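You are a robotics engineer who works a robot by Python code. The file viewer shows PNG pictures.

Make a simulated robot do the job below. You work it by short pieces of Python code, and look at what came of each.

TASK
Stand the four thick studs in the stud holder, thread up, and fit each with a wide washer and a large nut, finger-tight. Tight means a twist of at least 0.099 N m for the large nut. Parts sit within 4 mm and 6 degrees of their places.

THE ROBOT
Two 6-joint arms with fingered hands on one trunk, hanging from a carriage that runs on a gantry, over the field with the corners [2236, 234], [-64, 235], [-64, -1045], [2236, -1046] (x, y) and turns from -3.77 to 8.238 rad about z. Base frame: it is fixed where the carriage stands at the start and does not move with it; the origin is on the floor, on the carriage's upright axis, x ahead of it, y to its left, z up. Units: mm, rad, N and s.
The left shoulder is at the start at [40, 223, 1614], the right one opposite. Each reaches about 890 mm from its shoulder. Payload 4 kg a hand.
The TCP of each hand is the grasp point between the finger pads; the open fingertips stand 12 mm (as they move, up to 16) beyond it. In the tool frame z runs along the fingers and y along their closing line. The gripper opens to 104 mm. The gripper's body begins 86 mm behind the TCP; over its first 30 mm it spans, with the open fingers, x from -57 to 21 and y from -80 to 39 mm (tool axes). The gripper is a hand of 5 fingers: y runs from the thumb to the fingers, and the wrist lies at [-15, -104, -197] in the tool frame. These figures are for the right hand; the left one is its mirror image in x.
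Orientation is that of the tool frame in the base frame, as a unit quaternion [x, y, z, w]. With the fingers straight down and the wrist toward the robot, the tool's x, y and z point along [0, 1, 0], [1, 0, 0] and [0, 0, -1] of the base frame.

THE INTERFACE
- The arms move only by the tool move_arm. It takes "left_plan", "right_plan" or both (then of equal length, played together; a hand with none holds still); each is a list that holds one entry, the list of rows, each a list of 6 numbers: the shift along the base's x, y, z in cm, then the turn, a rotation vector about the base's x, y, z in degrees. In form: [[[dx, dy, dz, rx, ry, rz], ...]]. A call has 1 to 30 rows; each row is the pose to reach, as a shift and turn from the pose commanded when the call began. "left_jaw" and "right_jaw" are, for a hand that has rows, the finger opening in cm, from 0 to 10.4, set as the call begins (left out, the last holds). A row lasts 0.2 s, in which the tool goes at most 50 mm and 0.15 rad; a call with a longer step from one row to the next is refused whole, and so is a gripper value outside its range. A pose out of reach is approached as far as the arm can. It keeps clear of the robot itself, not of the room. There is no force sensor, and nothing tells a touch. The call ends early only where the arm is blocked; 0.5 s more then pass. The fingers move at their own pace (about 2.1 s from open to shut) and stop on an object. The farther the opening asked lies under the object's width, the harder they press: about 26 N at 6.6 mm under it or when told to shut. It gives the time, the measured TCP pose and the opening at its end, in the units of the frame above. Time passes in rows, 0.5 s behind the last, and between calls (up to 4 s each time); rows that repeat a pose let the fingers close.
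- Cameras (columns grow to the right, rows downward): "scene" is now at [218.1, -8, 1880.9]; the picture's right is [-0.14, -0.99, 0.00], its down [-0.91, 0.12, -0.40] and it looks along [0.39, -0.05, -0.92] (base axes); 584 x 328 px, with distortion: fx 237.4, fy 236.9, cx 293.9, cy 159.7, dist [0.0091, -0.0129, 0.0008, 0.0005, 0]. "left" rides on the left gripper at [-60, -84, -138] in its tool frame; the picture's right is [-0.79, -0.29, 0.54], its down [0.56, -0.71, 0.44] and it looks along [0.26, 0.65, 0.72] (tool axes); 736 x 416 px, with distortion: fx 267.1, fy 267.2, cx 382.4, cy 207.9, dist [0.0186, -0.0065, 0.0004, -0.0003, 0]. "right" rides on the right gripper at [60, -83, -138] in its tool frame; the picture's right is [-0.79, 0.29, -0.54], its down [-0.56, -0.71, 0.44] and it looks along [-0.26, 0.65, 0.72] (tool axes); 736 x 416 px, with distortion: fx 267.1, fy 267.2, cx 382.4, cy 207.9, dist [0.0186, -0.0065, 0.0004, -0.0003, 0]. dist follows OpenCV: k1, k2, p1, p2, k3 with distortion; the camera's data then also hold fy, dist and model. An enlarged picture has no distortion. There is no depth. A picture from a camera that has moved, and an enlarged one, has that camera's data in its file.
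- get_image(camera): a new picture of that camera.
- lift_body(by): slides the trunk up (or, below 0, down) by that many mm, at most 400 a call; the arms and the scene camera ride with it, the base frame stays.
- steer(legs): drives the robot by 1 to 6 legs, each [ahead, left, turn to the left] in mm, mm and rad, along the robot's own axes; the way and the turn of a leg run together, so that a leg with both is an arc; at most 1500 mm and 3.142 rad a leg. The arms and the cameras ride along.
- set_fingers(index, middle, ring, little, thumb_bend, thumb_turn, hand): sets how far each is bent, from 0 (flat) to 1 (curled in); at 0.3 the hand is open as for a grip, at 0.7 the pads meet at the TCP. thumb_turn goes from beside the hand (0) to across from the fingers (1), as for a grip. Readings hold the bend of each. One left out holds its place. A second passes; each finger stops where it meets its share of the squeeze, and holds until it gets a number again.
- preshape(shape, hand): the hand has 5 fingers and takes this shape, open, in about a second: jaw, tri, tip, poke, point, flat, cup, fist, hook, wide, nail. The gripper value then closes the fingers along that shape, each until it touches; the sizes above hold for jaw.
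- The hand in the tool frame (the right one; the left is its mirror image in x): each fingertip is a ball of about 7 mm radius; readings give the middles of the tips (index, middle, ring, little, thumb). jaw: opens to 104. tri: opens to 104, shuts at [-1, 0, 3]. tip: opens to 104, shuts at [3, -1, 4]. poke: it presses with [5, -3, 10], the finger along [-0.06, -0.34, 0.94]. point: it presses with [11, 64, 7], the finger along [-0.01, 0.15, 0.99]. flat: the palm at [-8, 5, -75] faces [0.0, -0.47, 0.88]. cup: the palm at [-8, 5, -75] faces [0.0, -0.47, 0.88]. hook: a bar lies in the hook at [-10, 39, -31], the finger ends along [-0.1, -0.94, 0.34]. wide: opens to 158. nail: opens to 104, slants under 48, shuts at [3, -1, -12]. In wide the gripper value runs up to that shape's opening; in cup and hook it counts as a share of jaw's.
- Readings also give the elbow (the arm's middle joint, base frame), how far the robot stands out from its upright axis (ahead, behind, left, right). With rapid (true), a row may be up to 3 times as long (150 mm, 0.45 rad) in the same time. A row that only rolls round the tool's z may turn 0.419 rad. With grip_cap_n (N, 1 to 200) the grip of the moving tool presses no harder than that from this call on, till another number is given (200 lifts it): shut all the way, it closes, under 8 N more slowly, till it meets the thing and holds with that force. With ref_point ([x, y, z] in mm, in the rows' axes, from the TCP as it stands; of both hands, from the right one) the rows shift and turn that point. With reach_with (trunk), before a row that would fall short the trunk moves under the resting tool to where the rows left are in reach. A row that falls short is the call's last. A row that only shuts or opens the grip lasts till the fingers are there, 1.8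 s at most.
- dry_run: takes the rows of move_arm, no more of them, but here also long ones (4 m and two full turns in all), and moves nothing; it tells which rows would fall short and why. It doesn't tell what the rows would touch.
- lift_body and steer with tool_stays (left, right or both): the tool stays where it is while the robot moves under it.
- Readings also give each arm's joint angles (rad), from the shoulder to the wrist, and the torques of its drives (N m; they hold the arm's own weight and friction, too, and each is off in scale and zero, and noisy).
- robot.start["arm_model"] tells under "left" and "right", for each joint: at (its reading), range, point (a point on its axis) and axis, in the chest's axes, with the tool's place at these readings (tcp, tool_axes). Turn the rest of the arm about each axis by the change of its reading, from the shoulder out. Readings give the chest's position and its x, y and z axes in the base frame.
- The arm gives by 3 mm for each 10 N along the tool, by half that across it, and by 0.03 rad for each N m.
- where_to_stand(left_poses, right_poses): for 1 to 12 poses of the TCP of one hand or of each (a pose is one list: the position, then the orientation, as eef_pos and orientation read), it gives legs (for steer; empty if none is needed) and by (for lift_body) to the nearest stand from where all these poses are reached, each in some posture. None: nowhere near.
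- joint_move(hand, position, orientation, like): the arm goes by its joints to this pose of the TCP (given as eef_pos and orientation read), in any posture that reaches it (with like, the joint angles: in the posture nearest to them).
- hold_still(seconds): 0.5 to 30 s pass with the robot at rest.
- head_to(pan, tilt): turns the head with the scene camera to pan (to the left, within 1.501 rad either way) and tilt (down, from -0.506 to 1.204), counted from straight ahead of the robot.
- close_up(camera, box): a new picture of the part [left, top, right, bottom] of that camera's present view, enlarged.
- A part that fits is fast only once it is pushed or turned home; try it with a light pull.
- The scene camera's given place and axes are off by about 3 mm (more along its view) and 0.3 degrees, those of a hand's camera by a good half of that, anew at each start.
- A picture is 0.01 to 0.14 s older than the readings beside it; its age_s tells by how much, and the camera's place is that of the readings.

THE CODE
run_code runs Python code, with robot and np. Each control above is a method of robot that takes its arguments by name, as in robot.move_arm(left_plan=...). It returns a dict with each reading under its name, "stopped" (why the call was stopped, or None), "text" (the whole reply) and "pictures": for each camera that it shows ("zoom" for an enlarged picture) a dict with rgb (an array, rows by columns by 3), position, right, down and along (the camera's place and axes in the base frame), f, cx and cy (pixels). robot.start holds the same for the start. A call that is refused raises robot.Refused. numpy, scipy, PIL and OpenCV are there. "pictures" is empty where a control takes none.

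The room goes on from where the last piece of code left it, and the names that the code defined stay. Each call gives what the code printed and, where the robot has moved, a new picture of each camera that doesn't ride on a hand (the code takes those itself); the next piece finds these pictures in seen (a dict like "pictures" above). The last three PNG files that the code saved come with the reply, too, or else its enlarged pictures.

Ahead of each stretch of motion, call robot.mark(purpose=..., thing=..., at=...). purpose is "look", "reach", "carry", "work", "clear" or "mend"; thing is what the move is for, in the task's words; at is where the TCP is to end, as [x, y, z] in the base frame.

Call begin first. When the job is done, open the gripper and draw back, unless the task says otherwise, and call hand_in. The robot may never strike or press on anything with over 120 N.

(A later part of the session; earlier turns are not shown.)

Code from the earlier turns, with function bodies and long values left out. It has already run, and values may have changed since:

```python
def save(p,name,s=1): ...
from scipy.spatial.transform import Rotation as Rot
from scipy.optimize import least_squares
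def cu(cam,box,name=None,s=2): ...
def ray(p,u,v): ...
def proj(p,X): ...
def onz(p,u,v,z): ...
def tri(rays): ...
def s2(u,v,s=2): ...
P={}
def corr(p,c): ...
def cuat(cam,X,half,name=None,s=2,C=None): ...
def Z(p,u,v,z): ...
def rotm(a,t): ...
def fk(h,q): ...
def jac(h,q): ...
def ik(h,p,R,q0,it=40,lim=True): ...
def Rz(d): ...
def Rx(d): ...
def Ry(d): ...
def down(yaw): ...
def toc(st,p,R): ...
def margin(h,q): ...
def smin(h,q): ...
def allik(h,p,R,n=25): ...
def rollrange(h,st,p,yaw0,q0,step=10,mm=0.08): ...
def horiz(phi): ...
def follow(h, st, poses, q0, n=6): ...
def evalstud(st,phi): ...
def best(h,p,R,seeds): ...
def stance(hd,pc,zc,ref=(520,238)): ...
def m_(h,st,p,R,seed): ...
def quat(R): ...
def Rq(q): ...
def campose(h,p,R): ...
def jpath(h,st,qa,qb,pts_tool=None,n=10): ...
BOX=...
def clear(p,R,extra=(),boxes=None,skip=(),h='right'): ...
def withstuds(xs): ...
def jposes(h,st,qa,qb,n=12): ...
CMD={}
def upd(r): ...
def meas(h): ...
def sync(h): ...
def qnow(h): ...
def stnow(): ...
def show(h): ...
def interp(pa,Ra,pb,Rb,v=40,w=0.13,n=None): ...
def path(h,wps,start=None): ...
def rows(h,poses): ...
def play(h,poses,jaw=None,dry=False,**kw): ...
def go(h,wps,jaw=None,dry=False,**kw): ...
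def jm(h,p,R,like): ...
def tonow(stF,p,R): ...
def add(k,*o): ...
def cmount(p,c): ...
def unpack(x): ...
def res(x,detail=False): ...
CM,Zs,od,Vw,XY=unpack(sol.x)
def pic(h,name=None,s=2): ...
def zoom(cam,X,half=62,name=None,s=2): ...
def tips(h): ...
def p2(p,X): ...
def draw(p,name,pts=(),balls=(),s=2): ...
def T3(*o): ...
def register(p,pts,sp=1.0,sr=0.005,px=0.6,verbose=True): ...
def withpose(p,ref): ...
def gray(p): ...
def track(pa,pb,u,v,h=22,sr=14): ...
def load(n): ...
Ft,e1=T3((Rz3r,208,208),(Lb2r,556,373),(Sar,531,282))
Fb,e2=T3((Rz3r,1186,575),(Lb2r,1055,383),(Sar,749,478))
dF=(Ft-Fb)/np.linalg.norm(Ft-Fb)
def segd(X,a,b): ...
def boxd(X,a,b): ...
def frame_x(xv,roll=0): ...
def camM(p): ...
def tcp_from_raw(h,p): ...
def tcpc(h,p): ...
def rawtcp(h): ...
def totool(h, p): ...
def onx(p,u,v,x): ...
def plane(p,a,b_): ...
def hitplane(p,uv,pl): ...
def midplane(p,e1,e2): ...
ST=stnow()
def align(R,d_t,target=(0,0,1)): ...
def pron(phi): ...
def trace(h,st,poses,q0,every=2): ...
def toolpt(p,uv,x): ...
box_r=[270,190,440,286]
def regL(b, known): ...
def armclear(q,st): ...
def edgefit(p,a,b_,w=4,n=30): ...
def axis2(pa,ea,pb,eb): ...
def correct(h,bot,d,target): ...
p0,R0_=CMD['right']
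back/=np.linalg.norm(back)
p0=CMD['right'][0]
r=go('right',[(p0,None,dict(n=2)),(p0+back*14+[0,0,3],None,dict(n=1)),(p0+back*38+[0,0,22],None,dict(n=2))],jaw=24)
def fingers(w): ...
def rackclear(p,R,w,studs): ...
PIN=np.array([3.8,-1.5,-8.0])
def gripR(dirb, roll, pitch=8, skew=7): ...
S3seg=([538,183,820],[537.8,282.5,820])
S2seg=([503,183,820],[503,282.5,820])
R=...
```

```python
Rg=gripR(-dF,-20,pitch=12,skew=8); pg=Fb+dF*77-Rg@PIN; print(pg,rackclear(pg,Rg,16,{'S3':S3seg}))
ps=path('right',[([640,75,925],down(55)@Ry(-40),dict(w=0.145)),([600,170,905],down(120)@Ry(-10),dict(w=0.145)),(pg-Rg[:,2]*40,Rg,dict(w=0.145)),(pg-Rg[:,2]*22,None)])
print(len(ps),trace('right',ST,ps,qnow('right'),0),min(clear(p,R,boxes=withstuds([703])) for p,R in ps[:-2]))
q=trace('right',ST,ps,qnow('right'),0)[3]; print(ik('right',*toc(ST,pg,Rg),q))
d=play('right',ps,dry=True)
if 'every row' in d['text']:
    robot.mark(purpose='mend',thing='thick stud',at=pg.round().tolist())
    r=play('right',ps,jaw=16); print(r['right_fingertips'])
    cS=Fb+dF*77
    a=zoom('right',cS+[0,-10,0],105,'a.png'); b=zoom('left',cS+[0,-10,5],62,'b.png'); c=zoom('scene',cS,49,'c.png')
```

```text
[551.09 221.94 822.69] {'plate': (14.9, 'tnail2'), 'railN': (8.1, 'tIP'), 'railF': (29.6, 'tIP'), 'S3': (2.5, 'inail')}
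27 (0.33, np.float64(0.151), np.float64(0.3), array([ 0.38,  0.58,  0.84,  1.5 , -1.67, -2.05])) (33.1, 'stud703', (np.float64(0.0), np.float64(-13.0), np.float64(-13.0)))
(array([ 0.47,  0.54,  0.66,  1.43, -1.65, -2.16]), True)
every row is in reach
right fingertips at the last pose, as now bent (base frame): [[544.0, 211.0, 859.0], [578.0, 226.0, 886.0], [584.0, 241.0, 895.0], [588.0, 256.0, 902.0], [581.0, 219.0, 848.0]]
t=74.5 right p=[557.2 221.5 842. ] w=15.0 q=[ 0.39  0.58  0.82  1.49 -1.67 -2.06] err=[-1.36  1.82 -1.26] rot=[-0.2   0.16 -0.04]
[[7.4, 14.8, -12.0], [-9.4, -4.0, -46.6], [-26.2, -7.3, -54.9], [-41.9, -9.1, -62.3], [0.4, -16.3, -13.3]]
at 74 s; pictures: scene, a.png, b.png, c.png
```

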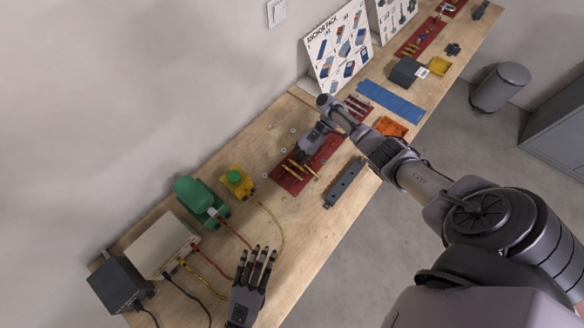

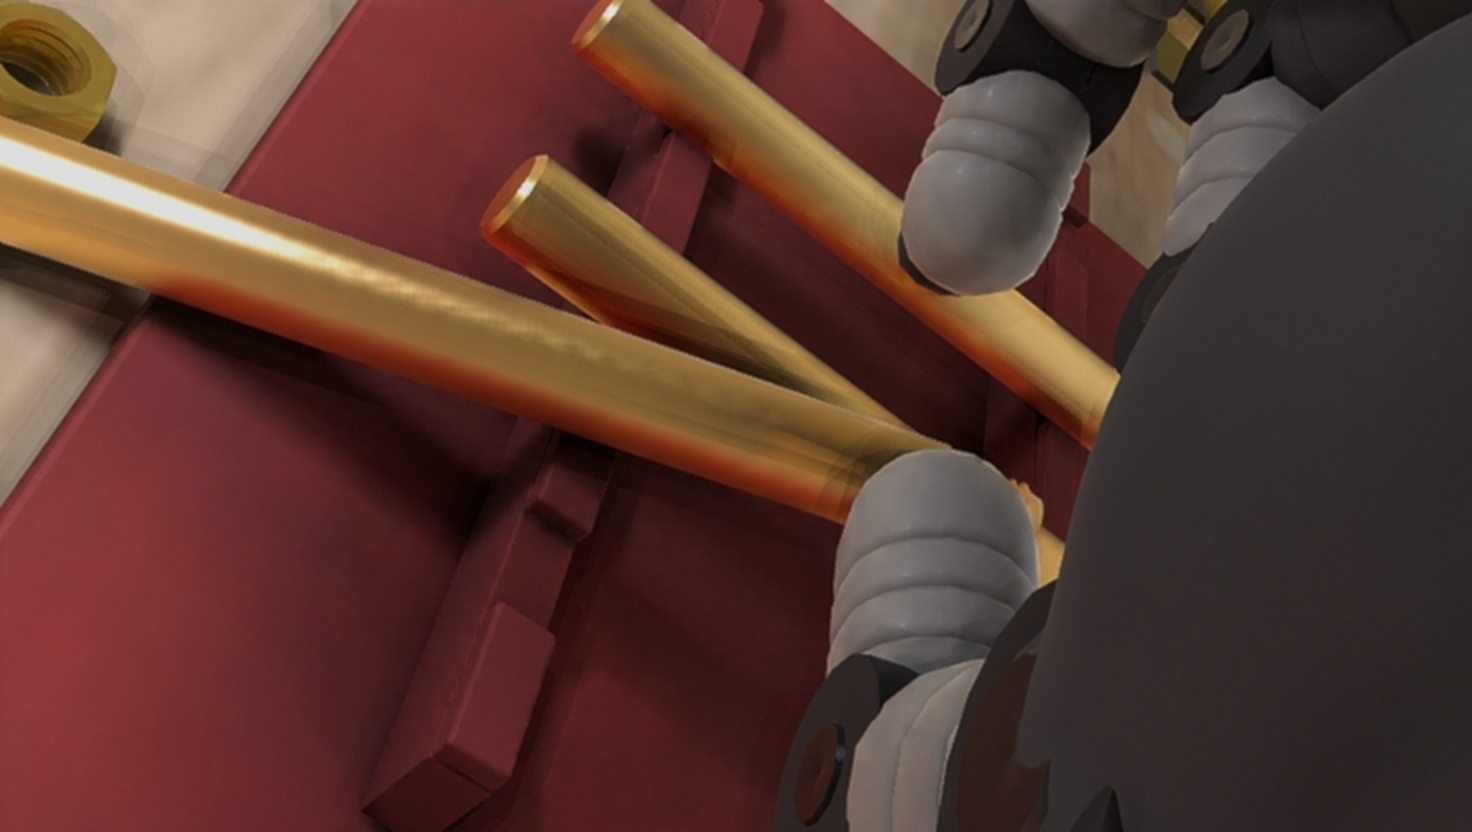

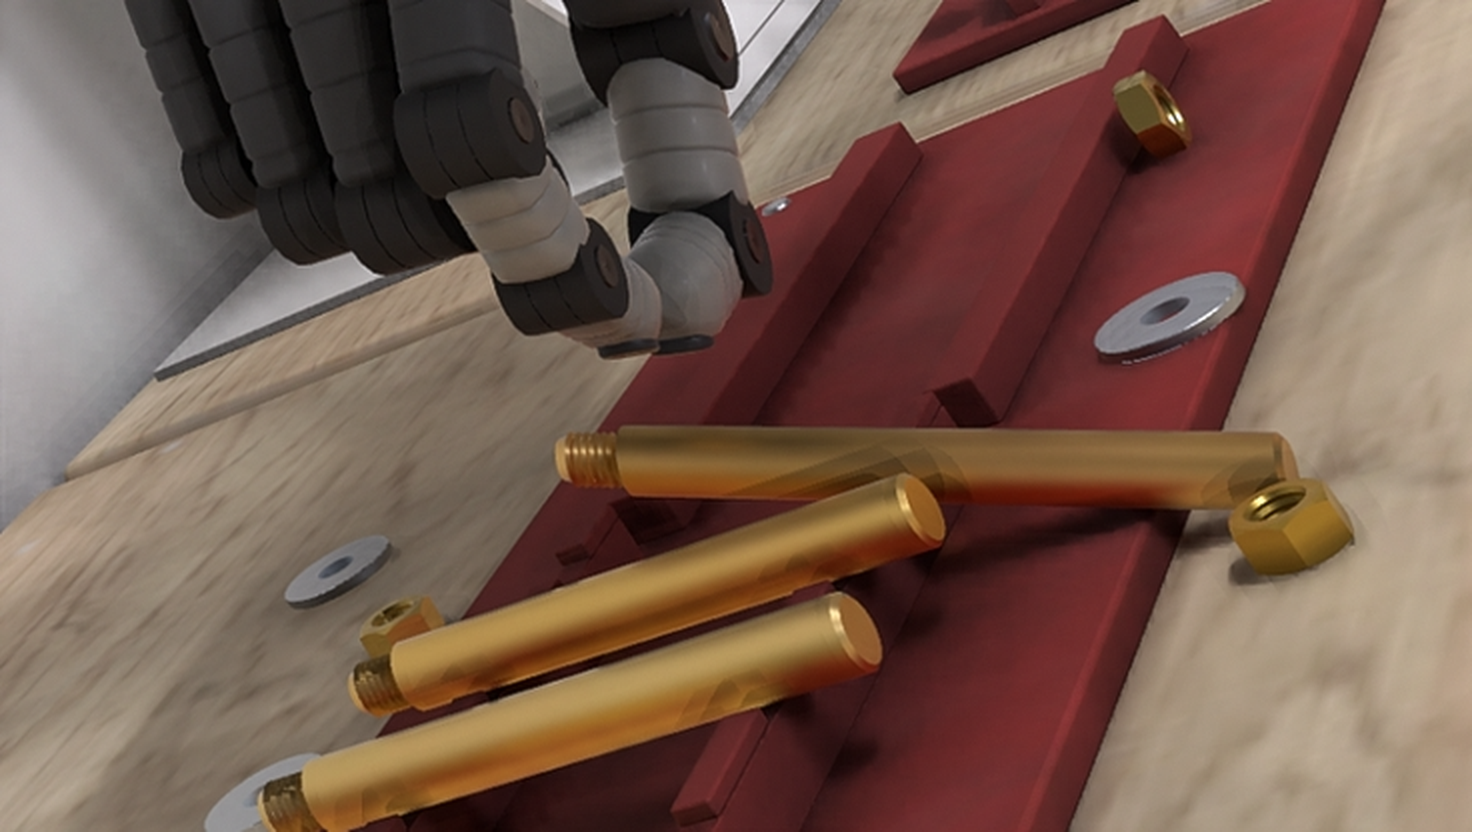

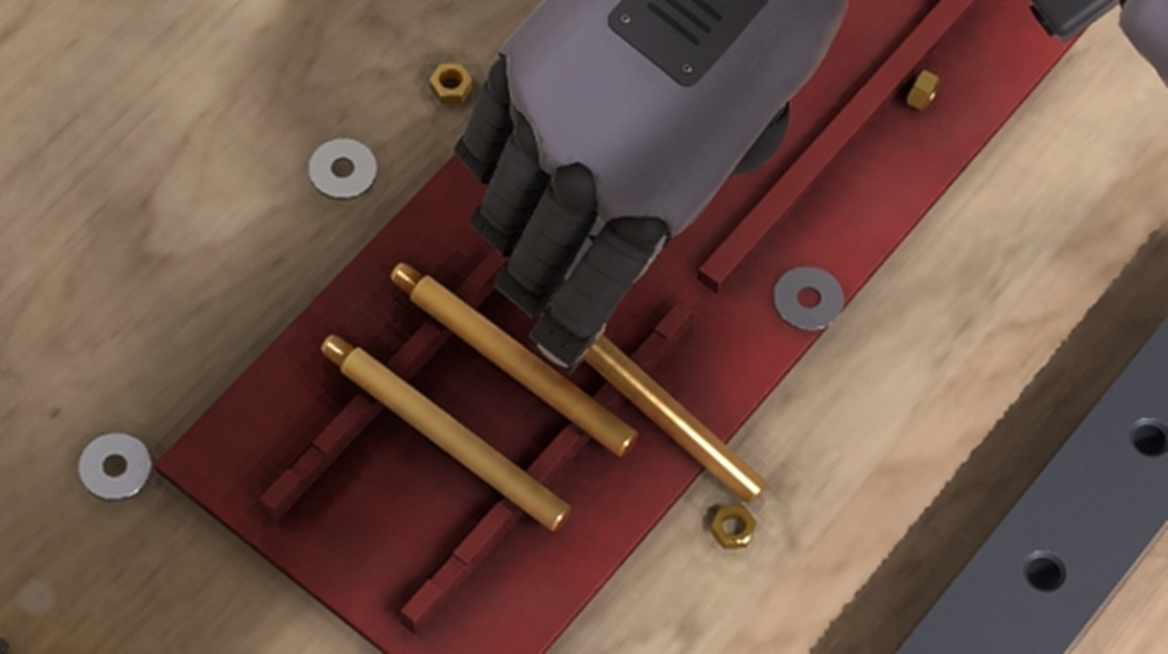

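```python
br=register(b,dict(S3b=(919,507),W4=(1169,311),W3=(337,567),rivF=(776,206),N2=(1279,497)),sp=2,sr=0.002)
cr=register(c,dict(W1=(115,465),W2=(343,167),W4=(809,297),N2=(733,524),N3=(451,80),H2=(1044,570)),sp=2)
Fb2,e=T3((br,1283,470),(cr,752,488)); Ft2=Ft; print(Fb2,e,Fb)
S2b,e=T3((br,856,631),(cr,563,520)); S3b,e2=T3((br,919,507),(cr,627,444)); print(S2b,e,S3b,e2,Z(cr,328,345,820),Z(cr,397,272,820))
Rt=rawtcp('right')[1]; gt=totool('right',a)
def handsolve(p0,Rt,gt,rpts=(),rline=None,lobs=(),prior=4):
    def f(t):
        o=[]
        for X,uv in rpts: o+=list((proj(gt,Rt.T@(np.array(X)-p0-t))[0]-s2(*uv))/1.5)
        if rline:
            pl,Xs=rline
            for X in Xs: o.append(np.dot(Rt.T@(np.array(X)-p0-t)-pl[0],pl[1])/0.3)
        for cam,xt,uv in lobs: o+=list((proj(cam,p0+t+Rt@np.array(xt))[0]-s2(*uv))/2)
        return np.r_[o,t/prior]
    s=least_squares(f,np.zeros(3)); print('offset',s.x,'res',s.fun.round(1)); return s.x
plF=midplane(gt,edgefit(a,(10,124),(900,432)),edgefit(a,(160,296),(830,517)))
tA=handsolve(CMD['right'][0],Rt,gt,rpts=[(S3b,(514,197)),(S2b,(598,22))],rline=(plF,[Fb+dF*40,Fb+dF*80]),lobs=[(br,[0.4,-16.3,-13.3],(683,288))])
print(np.degrees(Rot.from_matrix(Rt@Rg.T).as_rotvec()))
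```

```text
reg [ 0.    1.27 -0.67 -0.03  0.01  0.06] res px [ 0.6 -2.6 -1.2 -0.8  0.2  1.   0.3 -0.4  0.2  2.6]
reg [ 0.25 -0.36 -0.09 -0.01 -0.06  0.09] res px [ 0.1 -0.2  0.   0.4 -0.2  0.1  0.6 -0.5 -0.4 -0.3 -0.1  0.4]
[558.75 145.68 802.9 ] [0.2552699165258631, 0.255269916525852] [558.43 145.06 802.99]
[503.6  183.31 819.25] [0.5312594660012394, 0.5312594660013025] [538.04 183.68 819.53] [0.06154005752033878, 0.06154005752034337] [502.   282.02 820.  ] [537.58 282.27 820.  ]
offset [ 0.55  1.18 -2.42] res [ 1.8 -0.3  0.7 -1.8  1.4  0.5 -3.5 -0.8  0.1  0.3 -0.6]
[-0.32  0.07 -0.05]
at 74 s; pictures: none, as the robot has not moved
```

```python
pc=pg-tA
r=go('right',[(pc,None,dict(n=3))]); print(r['right_fingertips'])
r=go('right',[(pc,None,dict(n=3))],jaw=0,grip_cap_n=5); print(r['right_fingertips'],r['right_bend'])
G1=cmount(cu('right',box_r,'a.png'),CM['r']); b=zoom('left',cS+[0,-10,5],62,'b.png')
```

```text
t=75.5 right p=[550.3 221.9 824. ] w=15.0 q=[ 0.46  0.54  0.69  1.43 -1.66 -2.14] err=[-0.24  1.14 -1.11] rot=[-0.06  0.07  0.27]
[[7.4, 14.8, -12.0], [-9.4, -4.0, -46.6], [-26.2, -7.3, -54.9], [-41.9, -9.1, -62.3], [0.4, -16.3, -13.3]]
t=77.2 right p=[550.5 221.5 824. ] w=4.9 q=[ 0.46  0.54  0.69  1.43 -1.66 -2.14] err=[-0.04  0.74 -1.11] rot=[-0.14 -0.01  0.28]
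[[7.1, 8.2, -11.8], [-9.9, -3.6, -55.1], [-26.1, -7.3, -62.8], [-42.7, -9.0, -67.9], [0.2, -11.4, -14.1]] [0.75, 0.98, 1.0, 1.0, 0.51, 1.0]
at 77 s; pictures: scene, a.png, b.png
```

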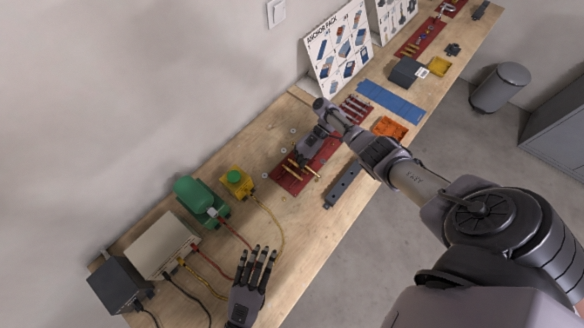

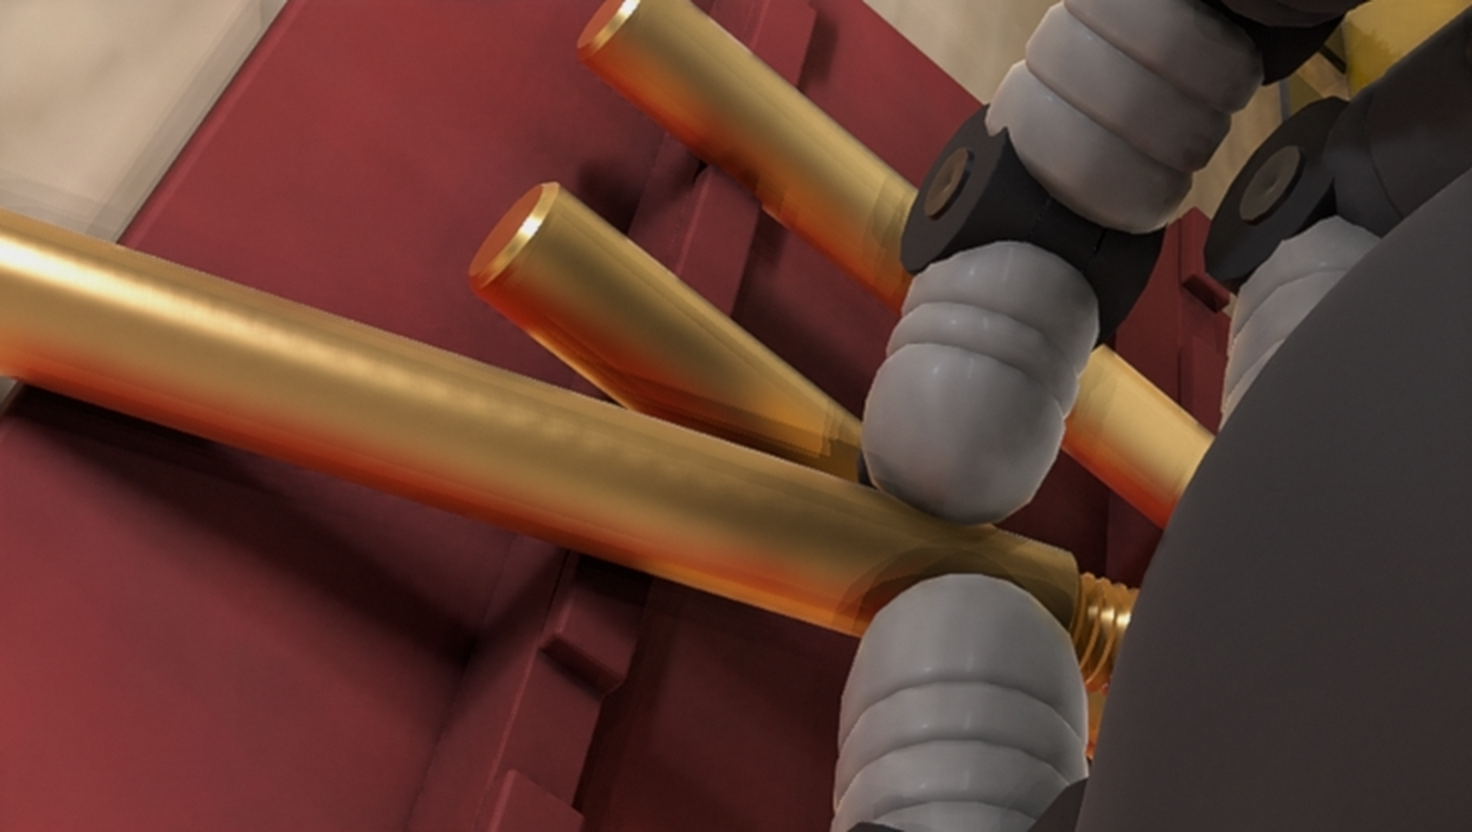

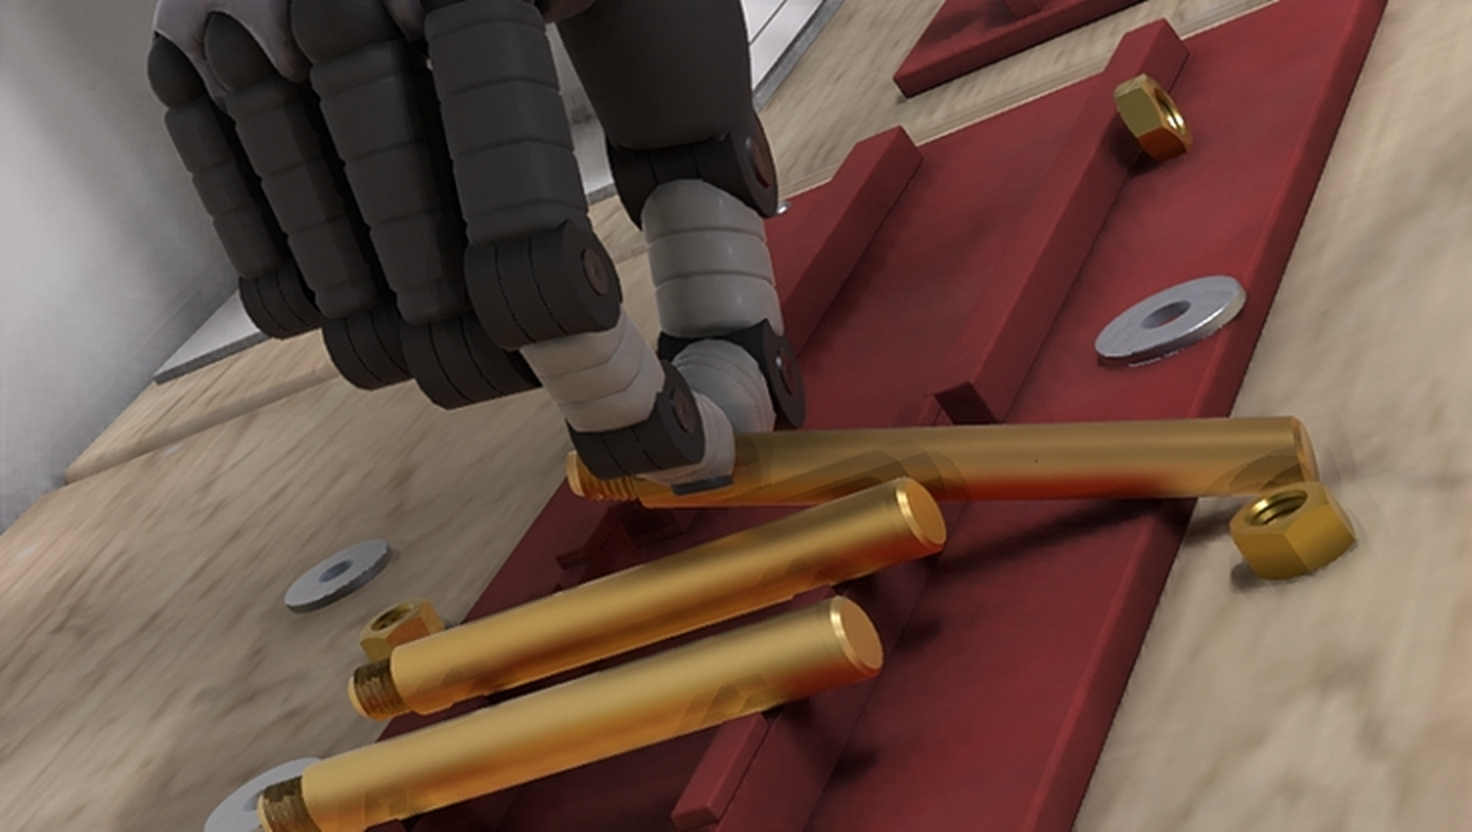

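```python
bt=Rg.T@(Fb-pg); dt=Rg.T@dF
def dirv(hd,el): return np.array([np.cos(np.radians(hd))*np.cos(np.radians(el)),np.sin(np.radians(hd))*np.cos(np.radians(el)),np.sin(np.radians(el))])
def studpose(bottom,hd,el,roll):
    R=gripR(-dirv(hd,el),roll,12,8); return np.array(bottom)-tA-R@bt,R
def sweep(b0,b1,a0,a1,n):
    return [studpose(np.array(b0)+(np.array(b1)-b0)*s,*(np.array(a0)+(np.array(a1)-a0)*s)) for s in np.arange(1,n+1)/n]
ps=sweep(Fb,Fb+[2,0,1],(92.6,20,-20),(84,34,-14),3)+sweep(Fb+[2,0,1],Fb+[6,-3,2],(84,34,-14),(45,52,0),8)
print(trace('right',ST,ps,qnow('right'),3),min(clear(p,R,boxes=withstuds([703]),skip=('rack',)) for p,R in ps))
ps2=sweep(Fb+[6,-3,2],Fb+[10,-6,6],(45,52,0),(-10,62,0),8)
print(trace('right',ST,ps+ps2,qnow('right'),3),min(clear(p,R,boxes=withstuds([703]),skip=('rack',)) for p,R in ps2))
d=play('right',ps,dry=True)
```

```text
0 [555. 219. 832.] [ 0.26  0.6   0.99  1.57 -1.52 -2.04] True
   3 [571. 212. 847.] [-0.11  0.75  1.43  1.74 -1.03 -1.94] True
   6 [588. 201. 855.] [-0.37  0.79  1.71  1.51 -0.53 -1.62] True
   9 [600. 186. 862.] [-0.49  0.57  1.81  0.51 -0.32 -0.81] True
(0.48, np.float64(0.161), np.float64(0.38), array([-0.5 ,  0.49,  1.79,  0.13, -0.31, -0.5 ])) (30.6, 'table', (np.float64(0.0), np.float64(-36.0), np.float64(-20.0)))
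   0 [555. 219. 832.] [ 0.26  0.6   0.99  1.57 -1.52 -2.04] True
   3 [571. 212. 847.] [-0.11  0.75  1.43  1.74 -1.03 -1.94] True
   6 [588. 201. 855.] [-0.37  0.79  1.71  1.51 -0.53 -1.62] True
   9 [600. 186. 862.] [-0.49  0.57  1.81  0.51 -0.32 -0.81] True
   12 [610. 168. 868.] [-0.5   0.4   1.71 -0.54 -0.35  0.15] True
   15 [614. 149. 873.] [-0.45  0.25  1.69 -0.91 -0.65  0.48] True
   18 [612. 131. 877.] [-0.34  0.11  1.62 -1.09 -0.98  0.6 ] True
(0.48, np.float64(0.126), np.float64(0.38), array([-0.34,  0.11,  1.62, -1.09, -0.98,  0.6 ])) (48.6, 'holder', (np.float64(0.0), np.float64(-36.0), np.float64(-20.0)))
every row is in reach
right fingertips at the last pose, as now bent (base frame): [[587.0, 179.0, 869.0], [586.0, 158.0, 912.0], [594.0, 159.0, 928.0], [603.0, 162.0, 942.0], [603.0, 167.0, 873.0]]
at 77 s; pictures: scene
```

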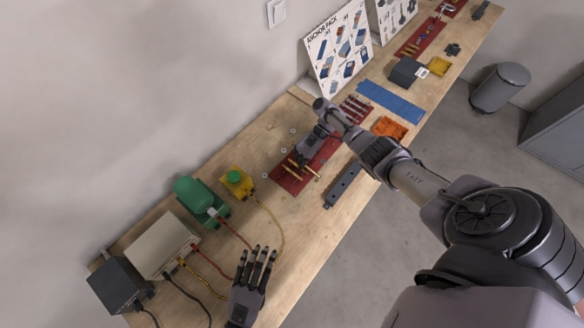

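```python
ps=sweep(Fb,Fb+[2,0,1],(92.6,20,-20),(84,32,-14),3)+sweep(Fb+[2,0,1],Fb+[6,-3,2],(84,32,-14),(35,42,0),8)
print(trace('right',ST,ps,qnow('right'),0))
robot.mark(purpose='carry',thing='thick stud',at=[645,56,884])
r=play('right',ps); print(r['right_fingertips'],r['right_bend'])
G2=cmount(cu('right',[235,180,440,296],'a.png'),CM['r']); b=zoom('left',[590,160,835],62,'b.png')
```

```text
(0.47, np.float64(0.194), np.float64(0.34), array([-0.45,  0.52,  1.77,  0.16, -0.47, -0.3 ]))
t=79.9 right p=[615.3 179.8 853.2] w=4.5 q=[-0.44  0.51  1.77  0.17 -0.47 -0.31] err=[-1.    1.04 -0.8 ] rot=[-0.1  -0.05  0.04]
[[7.1, 8.2, -11.8], [-10.2, -3.6, -56.9], [-27.3, -5.7, -64.5], [-41.3, -8.2, -68.8], [0.6, -11.4, -13.6]] [0.75, 0.99, 1.0, 1.0, 0.52, 1.0]
at 80 s; pictures: scene, a.png, b.png
```

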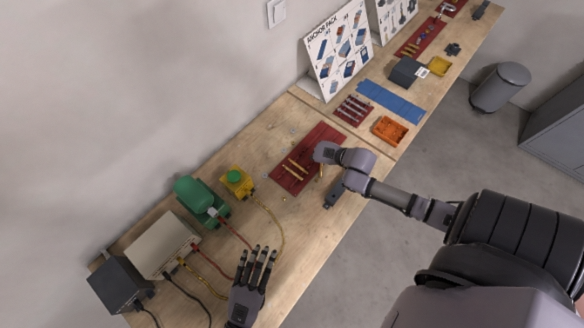

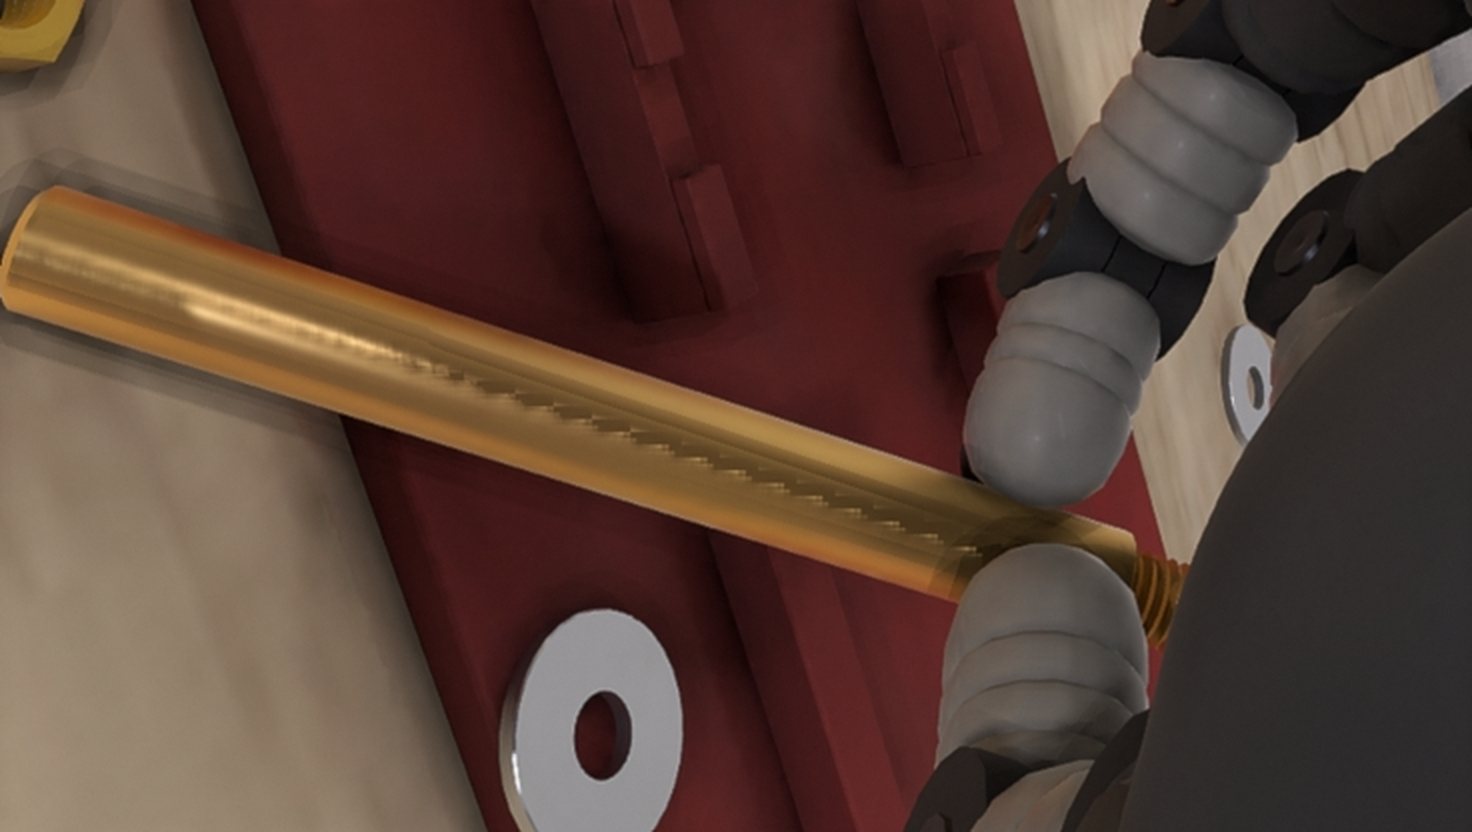

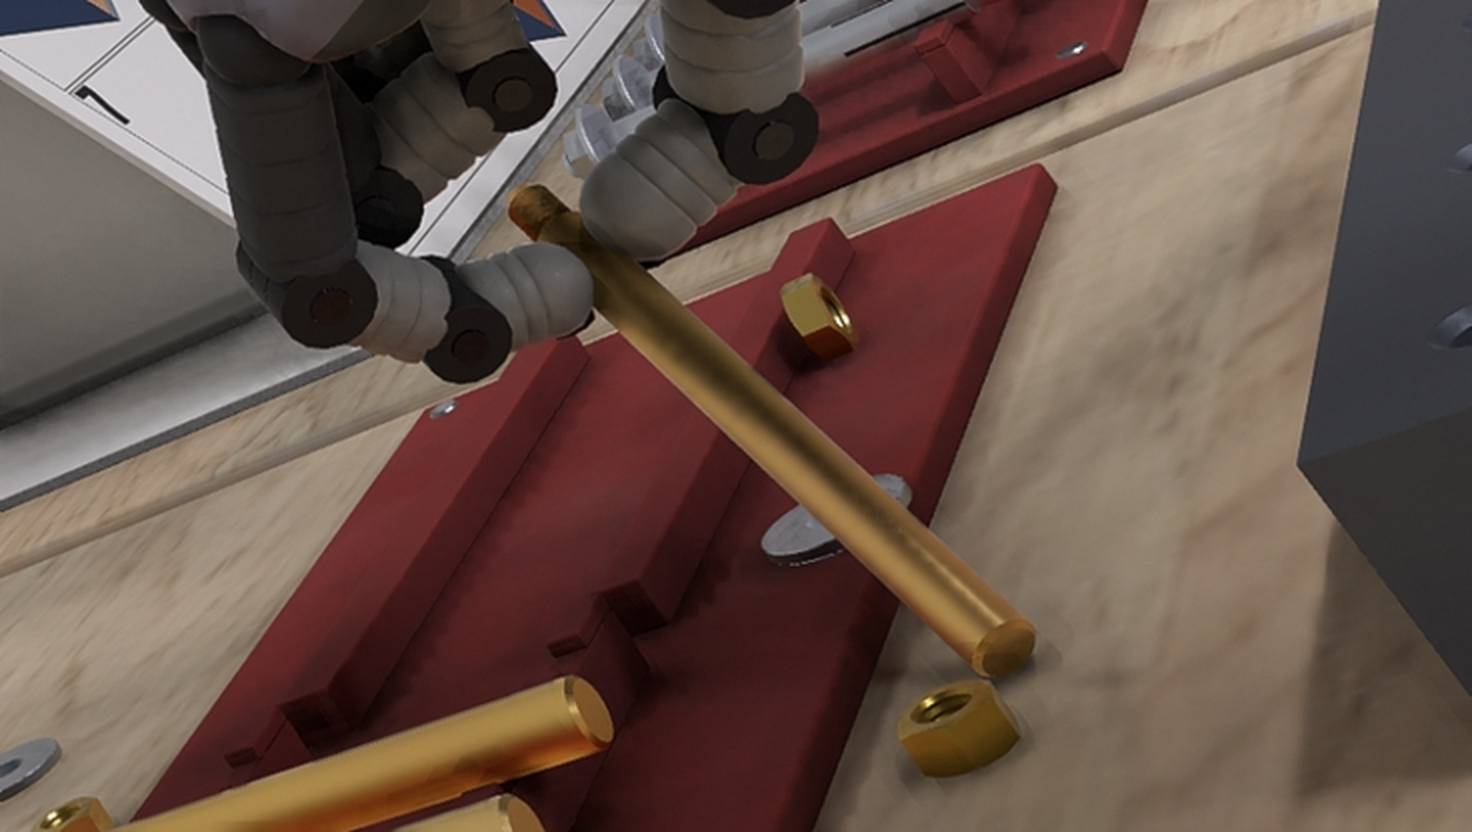

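```python
br=register(b,dict(S3b=(586,710),rivF=(443,408),N2=(945,705),cNL=(1298,465)),sp=2,sr=0.002)
g=register(G2,dict(W4=(602,735),W2=(1255,385)),sp=2.5,sr=0.001)
bot,e=T3((g,22,247),(br,1005,649)); pl=midplane(g,edgefit(G2,(70,190),(950,473)),edgefit(G2,(20,316),(930,593))); tip=hitplane(br,(527,203),pl)
dW=(tip-bot)/np.linalg.norm(tip-bot); print(bot,e,tip,np.linalg.norm(tip-bot),np.degrees([np.arctan2(dW[1],dW[0]),np.arcsin(dW[2])]))
pt,Rt=tcpc('right',withpose(G2,g)); pt=rawtcp('right')[0]+g['position']-G2['position']; print('offset',pt-CMD['right'][0])
bt=Rt.T@(bot-pt); dt=Rt.T@dW; print(bt,dt)
def poseS(bottom,dirw,Rguess,off):
    R=align(Rguess,dt,dirw); return np.array(bottom)-off-R@bt,R
offI=np.array([2.5,1.0,-1.0])
Rins=align(pron(-55),dt); pins=np.array([642.7,52.7,834.5+14])-offI-Rins@bt
p1,R1=poseS(bot+[3,-3,1],dirv(-5,62),down(85)@Ry(-45),pt-CMD['right'][0])
p2_,R2=poseS(bot+[15,-10,6],dirv(-25,76),down(60)@Ry(-60),pt-CMD['right'][0])
p3,R3=poseS([610,95,848],dirv(-40,87),Rins,offI)
ps=path('right',[(p1,R1,dict(w=0.1)),(p2_,R2,dict(w=0.11)),(p3,R3,dict(w=0.1,v=25)),(pins+[0,0,2],Rins,dict(v=25)),(pins,None)])
print(len(ps),trace('right',ST,ps,qnow('right'),2))
for p,R in ps: print((p+R@bt).round(),clear(p,R,boxes=withstuds([703]))[:2],end=' | ')
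d=play('right',ps,dry=True)
```

```text
reg [-0.2  -0.08  0.85  0.02  0.14  0.06] res px [ 0.3 -1.1  0.   0.2 -0.4  1.5  0.1 -0.5]
reg [-55.78 -93.84  87.76  -3.93  -1.31   5.05] res px [ 64.9  46.7 -91.  -67. ]
[502.66  98.14 815.52] [18.105286679898263, 18.105286679898345] [575.08 163.35 876.04] 114.71035489267774 [42.   31.84]
offset [-56.56 -94.5   86.02]
[94.96 43.57 89.64] [-0.99  0.13 -0.06]
   0 [607. 174. 854.] [-0.45  0.42  1.77 -0.09 -0.49 -0.17] True
   2 [587. 164. 853.] [-0.43  0.25  1.73 -0.55 -0.53  0.1 ] True
   4 [567. 154. 853.] [-0.41  0.12  1.65 -0.97 -0.6   0.37] True
   6 [548. 145. 853.] [-0.38  0.    1.56 -1.31 -0.73  0.59] True
   8 [528. 135. 852.] [-0.33 -0.09  1.44 -1.56 -0.9   0.77] True
   10 [516. 146. 850.] [-0.18 -0.15  1.25 -1.63 -1.13  0.79] True
   12 [503. 158. 849.] [-0.   -0.17  1.   -1.65 -1.37  0.84] True
   14 [503. 149. 855.] [-0.02 -0.17  0.99 -1.71 -1.4   0.85] True
   16 [516. 122. 871.] [-0.23 -0.14  1.23 -1.83 -1.22  0.84] True
   18 [529.  94. 887.] [-0.42 -0.08  1.4  -1.93 -1.06  0.9 ] True
   20 [542.  66. 902.] [-0.58  0.02  1.53 -2.04 -0.95  1.03] True
   22 [555.  39. 918.] [-0.74  0.17  1.61 -2.14 -0.91  1.2 ] True
   24 [568.  11. 933.] [-0.87  0.33  1.65 -2.24 -0.93  1.37] True
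   26 [589. -22. 943.] [-0.99  0.46  1.64 -2.26 -1.02  1.46] True
   28 [603. -42. 943.] [-1.03  0.49  1.62 -2.24 -1.06  1.47] True
29 (0.12, np.float64(0.204), np.float64(0.25), array([-1.03,  0.49,  1.62, -2.24, -1.06,  1.47]))
[557. 208. 730.] (26.8, 'rack') | [557. 208. 728.] (26.3, 'rack') | [557. 208. 726.] (26.3, 'rack') | [558. 207. 725.] (26.7, 'rack') | [558. 205. 725.] (25.7, 'rack') | [559. 202. 726.] (25.2, 'rack') | [560. 199. 727.] (25.2, 'rack') | [561. 195. 728.] (25.8, 'rack') | [562. 190. 730.] (26.8, 'rack') | [566. 190. 730.] (22.1, 'rack') | [569. 189. 731.] (18.6, 'rack') | [572. 188. 732.] (16.5, 'rack') | [573. 185. 733.] (9.4, 'table') | [574. 183. 735.] (0.7, 'table') | [581. 177. 745.] (5.1, 'table') | [587. 171. 755.] (9.4, 'table') | [592. 165. 764.] (13.7, 'table') | [596. 158. 774.] (17.9, 'table') | [600. 152. 783.] (22.2, 'table') | [602. 145. 793.] (26.5, 'table') | [605. 138. 802.] (30.9, 'table') | [606. 130. 812.] (35.4, 'table') | [607. 122. 821.] (42.8, 'table') | [608. 113. 831.] (56.9, 'table') | [608. 104. 840.] (74.1, 'table') | [608.  94. 849.] (92.5, 'table') | [624.  73. 850.] (104.9, 'holder') | [640.  52. 852.] (114.7, 'holder') | [640.  52. 850.] (113.0, 'holder') | every row is in reach
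right fingertips at the last pose, as now bent (base frame): [[588.0, -41.0, 937.0], [560.0, -78.0, 955.0], [557.0, -85.0, 972.0], [556.0, -90.0, 987.0], [598.0, -58.0, 941.0]]
at 80 s; pictures: scene
```

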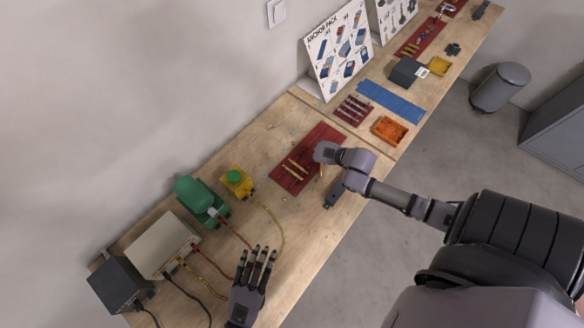

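```python
for k in('W2','W3','W4','N3'): print(k,p2(G2,P[k]).round())
kk=min(('W2','W3'),key=lambda k:np.linalg.norm(p2(G2,P[k])[0]-[1255,385]))
g=register(G2,{'W4':(602,735),kk:(1255,385)},sp=2.5,sr=0.001)
```

```text
W2 [[1039. -100.]]
W3 [[1251.  396.]]
W4 [[602. 748.]]
N3 [[1126.  197.]]
reg [ 2.03  1.19 -1.73  0.   -0.   -0.04] res px [-0.  -0.2  0.1  0.5]
at 80 s; pictures: none, as the robot has not moved
```

```python
bot,e=T3((g,22,247),(br,1005,649)); pl=midplane(g,edgefit(G2,(70,190),(950,473)),edgefit(G2,(20,316),(930,593))); tip=hitplane(br,(527,203),pl)
dW=(tip-bot)/np.linalg.norm(tip-bot); print(bot,e,tip,np.linalg.norm(tip-bot),np.degrees([np.arctan2(dW[1],dW[0]),np.arcsin(dW[2])]))
pt,Rt=rawtcp('right'); pt=pt+g['position']-G2['position']; off=pt-CMD['right'][0]; print('offset',off)
bt=Rt.T@(bot-pt); dt=Rt.T@dW; print(bt,dt)
Rins=align(pron(-55),dt); pins=np.array([642.7,52.7,834.5+14])-offI-Rins@bt
p1,R1=poseS(bot+[3,-3,1],dirv(-5,62),down(85)@Ry(-45),off)
p2_,R2=poseS(bot+[15,-10,6],dirv(-25,76),down(60)@Ry(-60),off)
p3,R3=poseS([610,95,848],dirv(-40,87),Rins,offI)
ps=path('right',[(p1,R1,dict(w=0.1)),(p2_,R2,dict(w=0.11)),(p3,R3,dict(w=0.1,v=25)),(pins+[0,0,2],Rins,dict(v=25)),(pins,None)])
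print(len(ps),trace('right',ST,ps,qnow('right'),2))
for p,R in ps: print((p+R@bt).round(),clear(p,R,boxes=withstuds([703]))[:2],end=' | ')
d=play('right',ps,dry=True)
```

```text
[564.58 138.69 801.77] [0.2113007972746431, 0.211300797274605] [622.85 184.04 866.61] 98.27110289503672 [37.89 41.29]
offset [ 1.24  0.54 -3.47]
[ 80.93 -14.04   9.18] [-0.96  0.17 -0.2 ]
   0 [616. 173. 857.] [-0.46  0.46  1.77 -0.08 -0.48 -0.12] True
   2 [614. 161. 862.] [-0.46  0.35  1.74 -0.5  -0.54  0.2 ] True
   4 [613. 149. 867.] [-0.45  0.26  1.7  -0.82 -0.65  0.44] True
   6 [612. 137. 873.] [-0.42  0.18  1.66 -1.06 -0.79  0.61] True
   8 [610. 128. 878.] [-0.35  0.1   1.59 -1.21 -0.96  0.68] True
   10 [606. 122. 884.] [-0.26  0.04  1.5  -1.3  -1.15  0.69] True
   12 [603. 116. 889.] [-0.16  0.    1.37 -1.38 -1.34  0.72] True
   14 [605. 113. 896.] [-0.28  0.03  1.46 -1.46 -1.18  0.74] True
   16 [607. 109. 903.] [-0.39  0.08  1.53 -1.55 -1.02  0.8 ] True
   18 [610. 106. 910.] [-0.5   0.16  1.58 -1.64 -0.89  0.91] True
   20 [612. 102. 917.] [-0.59  0.28  1.61 -1.76 -0.8   1.07] True
   22 [615.  99. 924.] [-0.68  0.41  1.62 -1.91 -0.75  1.27] True
   24 [617.  95. 931.] [-0.75  0.55  1.61 -2.07 -0.75  1.48] True
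   26 [646.  56. 934.] [-0.86  0.65  1.6  -2.02 -0.84  1.51] True
28 (0.29, np.float64(0.22), np.float64(0.25), array([-0.86,  0.64,  1.6 , -2.03, -0.84,  1.51]))
[562. 138. 805.] (31.3, 'rack') | [561. 138. 805.] (33.9, 'rack') | [560. 137. 804.] (37.0, 'rack') | [560. 137. 804.] (39.8, 'rack') | [561. 137. 805.] (42.6, 'rack') | [562. 136. 805.] (45.7, 'rack') | [564. 136. 806.] (45.3, 'holder') | [566. 135. 806.] (44.2, 'holder') | [568. 135. 807.] (45.9, 'holder') | [570. 134. 808.] (47.6, 'holder') | [573. 132. 809.] (49.2, 'holder') | [576. 130. 810.] (50.8, 'holder') | [578. 128. 811.] (52.4, 'holder') | [580. 125. 814.] (53.3, 'holder') | [582. 121. 817.] (54.8, 'holder') | [584. 118. 820.] (51.3, 'holder') | [586. 115. 824.] (47.0, 'holder') | [588. 112. 827.] (41.9, 'holder') | [591. 109. 830.] (36.8, 'holder') | [593. 106. 833.] (35.2, 'holder') | [596. 103. 836.] (38.0, 'holder') | [599. 101. 839.] (44.7, 'holder') | [602.  98. 842.] (53.7, 'holder') | [605.  96. 846.] (61.7, 'table') | [608.  94. 849.] (62.5, 'table') | [624.  73. 850.] (57.8, 'stud703') | [640.  52. 852.] (52.8, 'stud703') | [640.  52. 850.] (52.0, 'stud703') | every row is in reach
right fingertips at the last pose, as now bent (base frame): [[630.0, 57.0, 928.0], [605.0, 20.0, 951.0], [605.0, 14.0, 969.0], [606.0, 9.0, 984.0], [641.0, 40.0, 931.0]]
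at 80 s; pictures: scene
```

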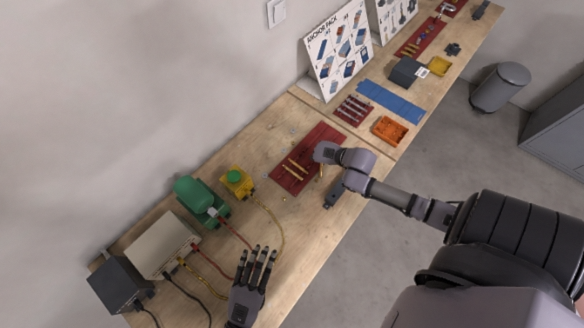

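```python
best_=None
for hd in (25,15,5):
    for el in (55,65):
        p1,R1=poseS(bot+[4,-4,2],dirv(hd,el),down(hd+83)@Ry(-el+12),off)
        p3,R3=poseS([606,98,848],dirv(hd,86),Rins,offI)
        ps=path('right',[(p1,R1,dict(w=0.08)),(p3,R3,dict(w=0.08,v=20)),(pins+[0,0,1],Rins,dict(v=25)),(pins,None)])
        tr=trace('right',ST,ps,qnow('right'),0); cl=min(clear(p,R,boxes=withstuds([703])) for p,R in ps)[:2]
        print(hd,el,len(ps),tr[:3],cl,min(boxd(p+R@bt,*BOX['holder']) for p,R in ps).round(1))
        if tr[1]>0.16 and tr[2]<0.3 and (best_ is None or len(ps)<len(best_)): best_=ps
ps=best_; d=play('right',ps,dry=True)
if 'every row' in d['text']:
    r=play('right',ps); print(r['right_fingertips'],r['right_bend'])
    a=zoom('right',[642.7,52.8,865],110,'a.png'); b=zoom('left',[642.7,52,875],62,'b.png')
    print(p2(a,[P['H3'],P['H4']]).round(),p2(b,[P['H3'],P['H2'],P['cFR'],P['cFL']]).round())
```

```text
25 55 17 (0.29, np.float64(0.145), np.float64(0.21)) (31.9, 'rack') 15.0
25 65 17 (0.29, np.float64(0.146), np.float64(0.21)) (31.6, 'rack') 15.0
15 55 20 (0.29, np.float64(0.187), np.float64(0.18)) (31.3, 'rack') 15.0
15 65 20 (0.29, np.float64(0.19), np.float64(0.21)) (31.4, 'rack') 15.0
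5 55 24 (0.29, np.float64(0.22), np.float64(0.17)) (30.9, 'rack') 15.0
5 65 23 (0.29, np.float64(0.222), np.float64(0.19)) (31.0, 'rack') 15.0
every row is in reach
right fingertips at the last pose, as now bent (base frame): [[630.0, 57.0, 928.0], [605.0, 20.0, 951.0], [605.0, 14.0, 969.0], [606.0, 9.0, 984.0], [641.0, 40.0, 931.0]]
t=84.3 right p=[645.2  55.4 930.2] w=4.3 q=[-0.85  0.64  1.59 -2.04 -0.84  1.52] err=[-1.15 -0.45 -1.62] rot=[ 0.24 -0.04 -0.15]
[[6.7, 7.2, -11.8], [-9.7, -2.7, -57.0], [-27.8, -4.2, -64.4], [-42.8, -9.3, -69.5], [0.6, -11.4, -13.6]] [0.75, 0.99, 1.0, 1.0, 0.52, 1.0]
[[349. 297.]
 [213. 884.]] [[ 929.  661.]
 [ 920.  799.]
 [1072.  452.]
 [ 815.  561.]]
at 84 s; pictures: scene, a.png, b.png
```

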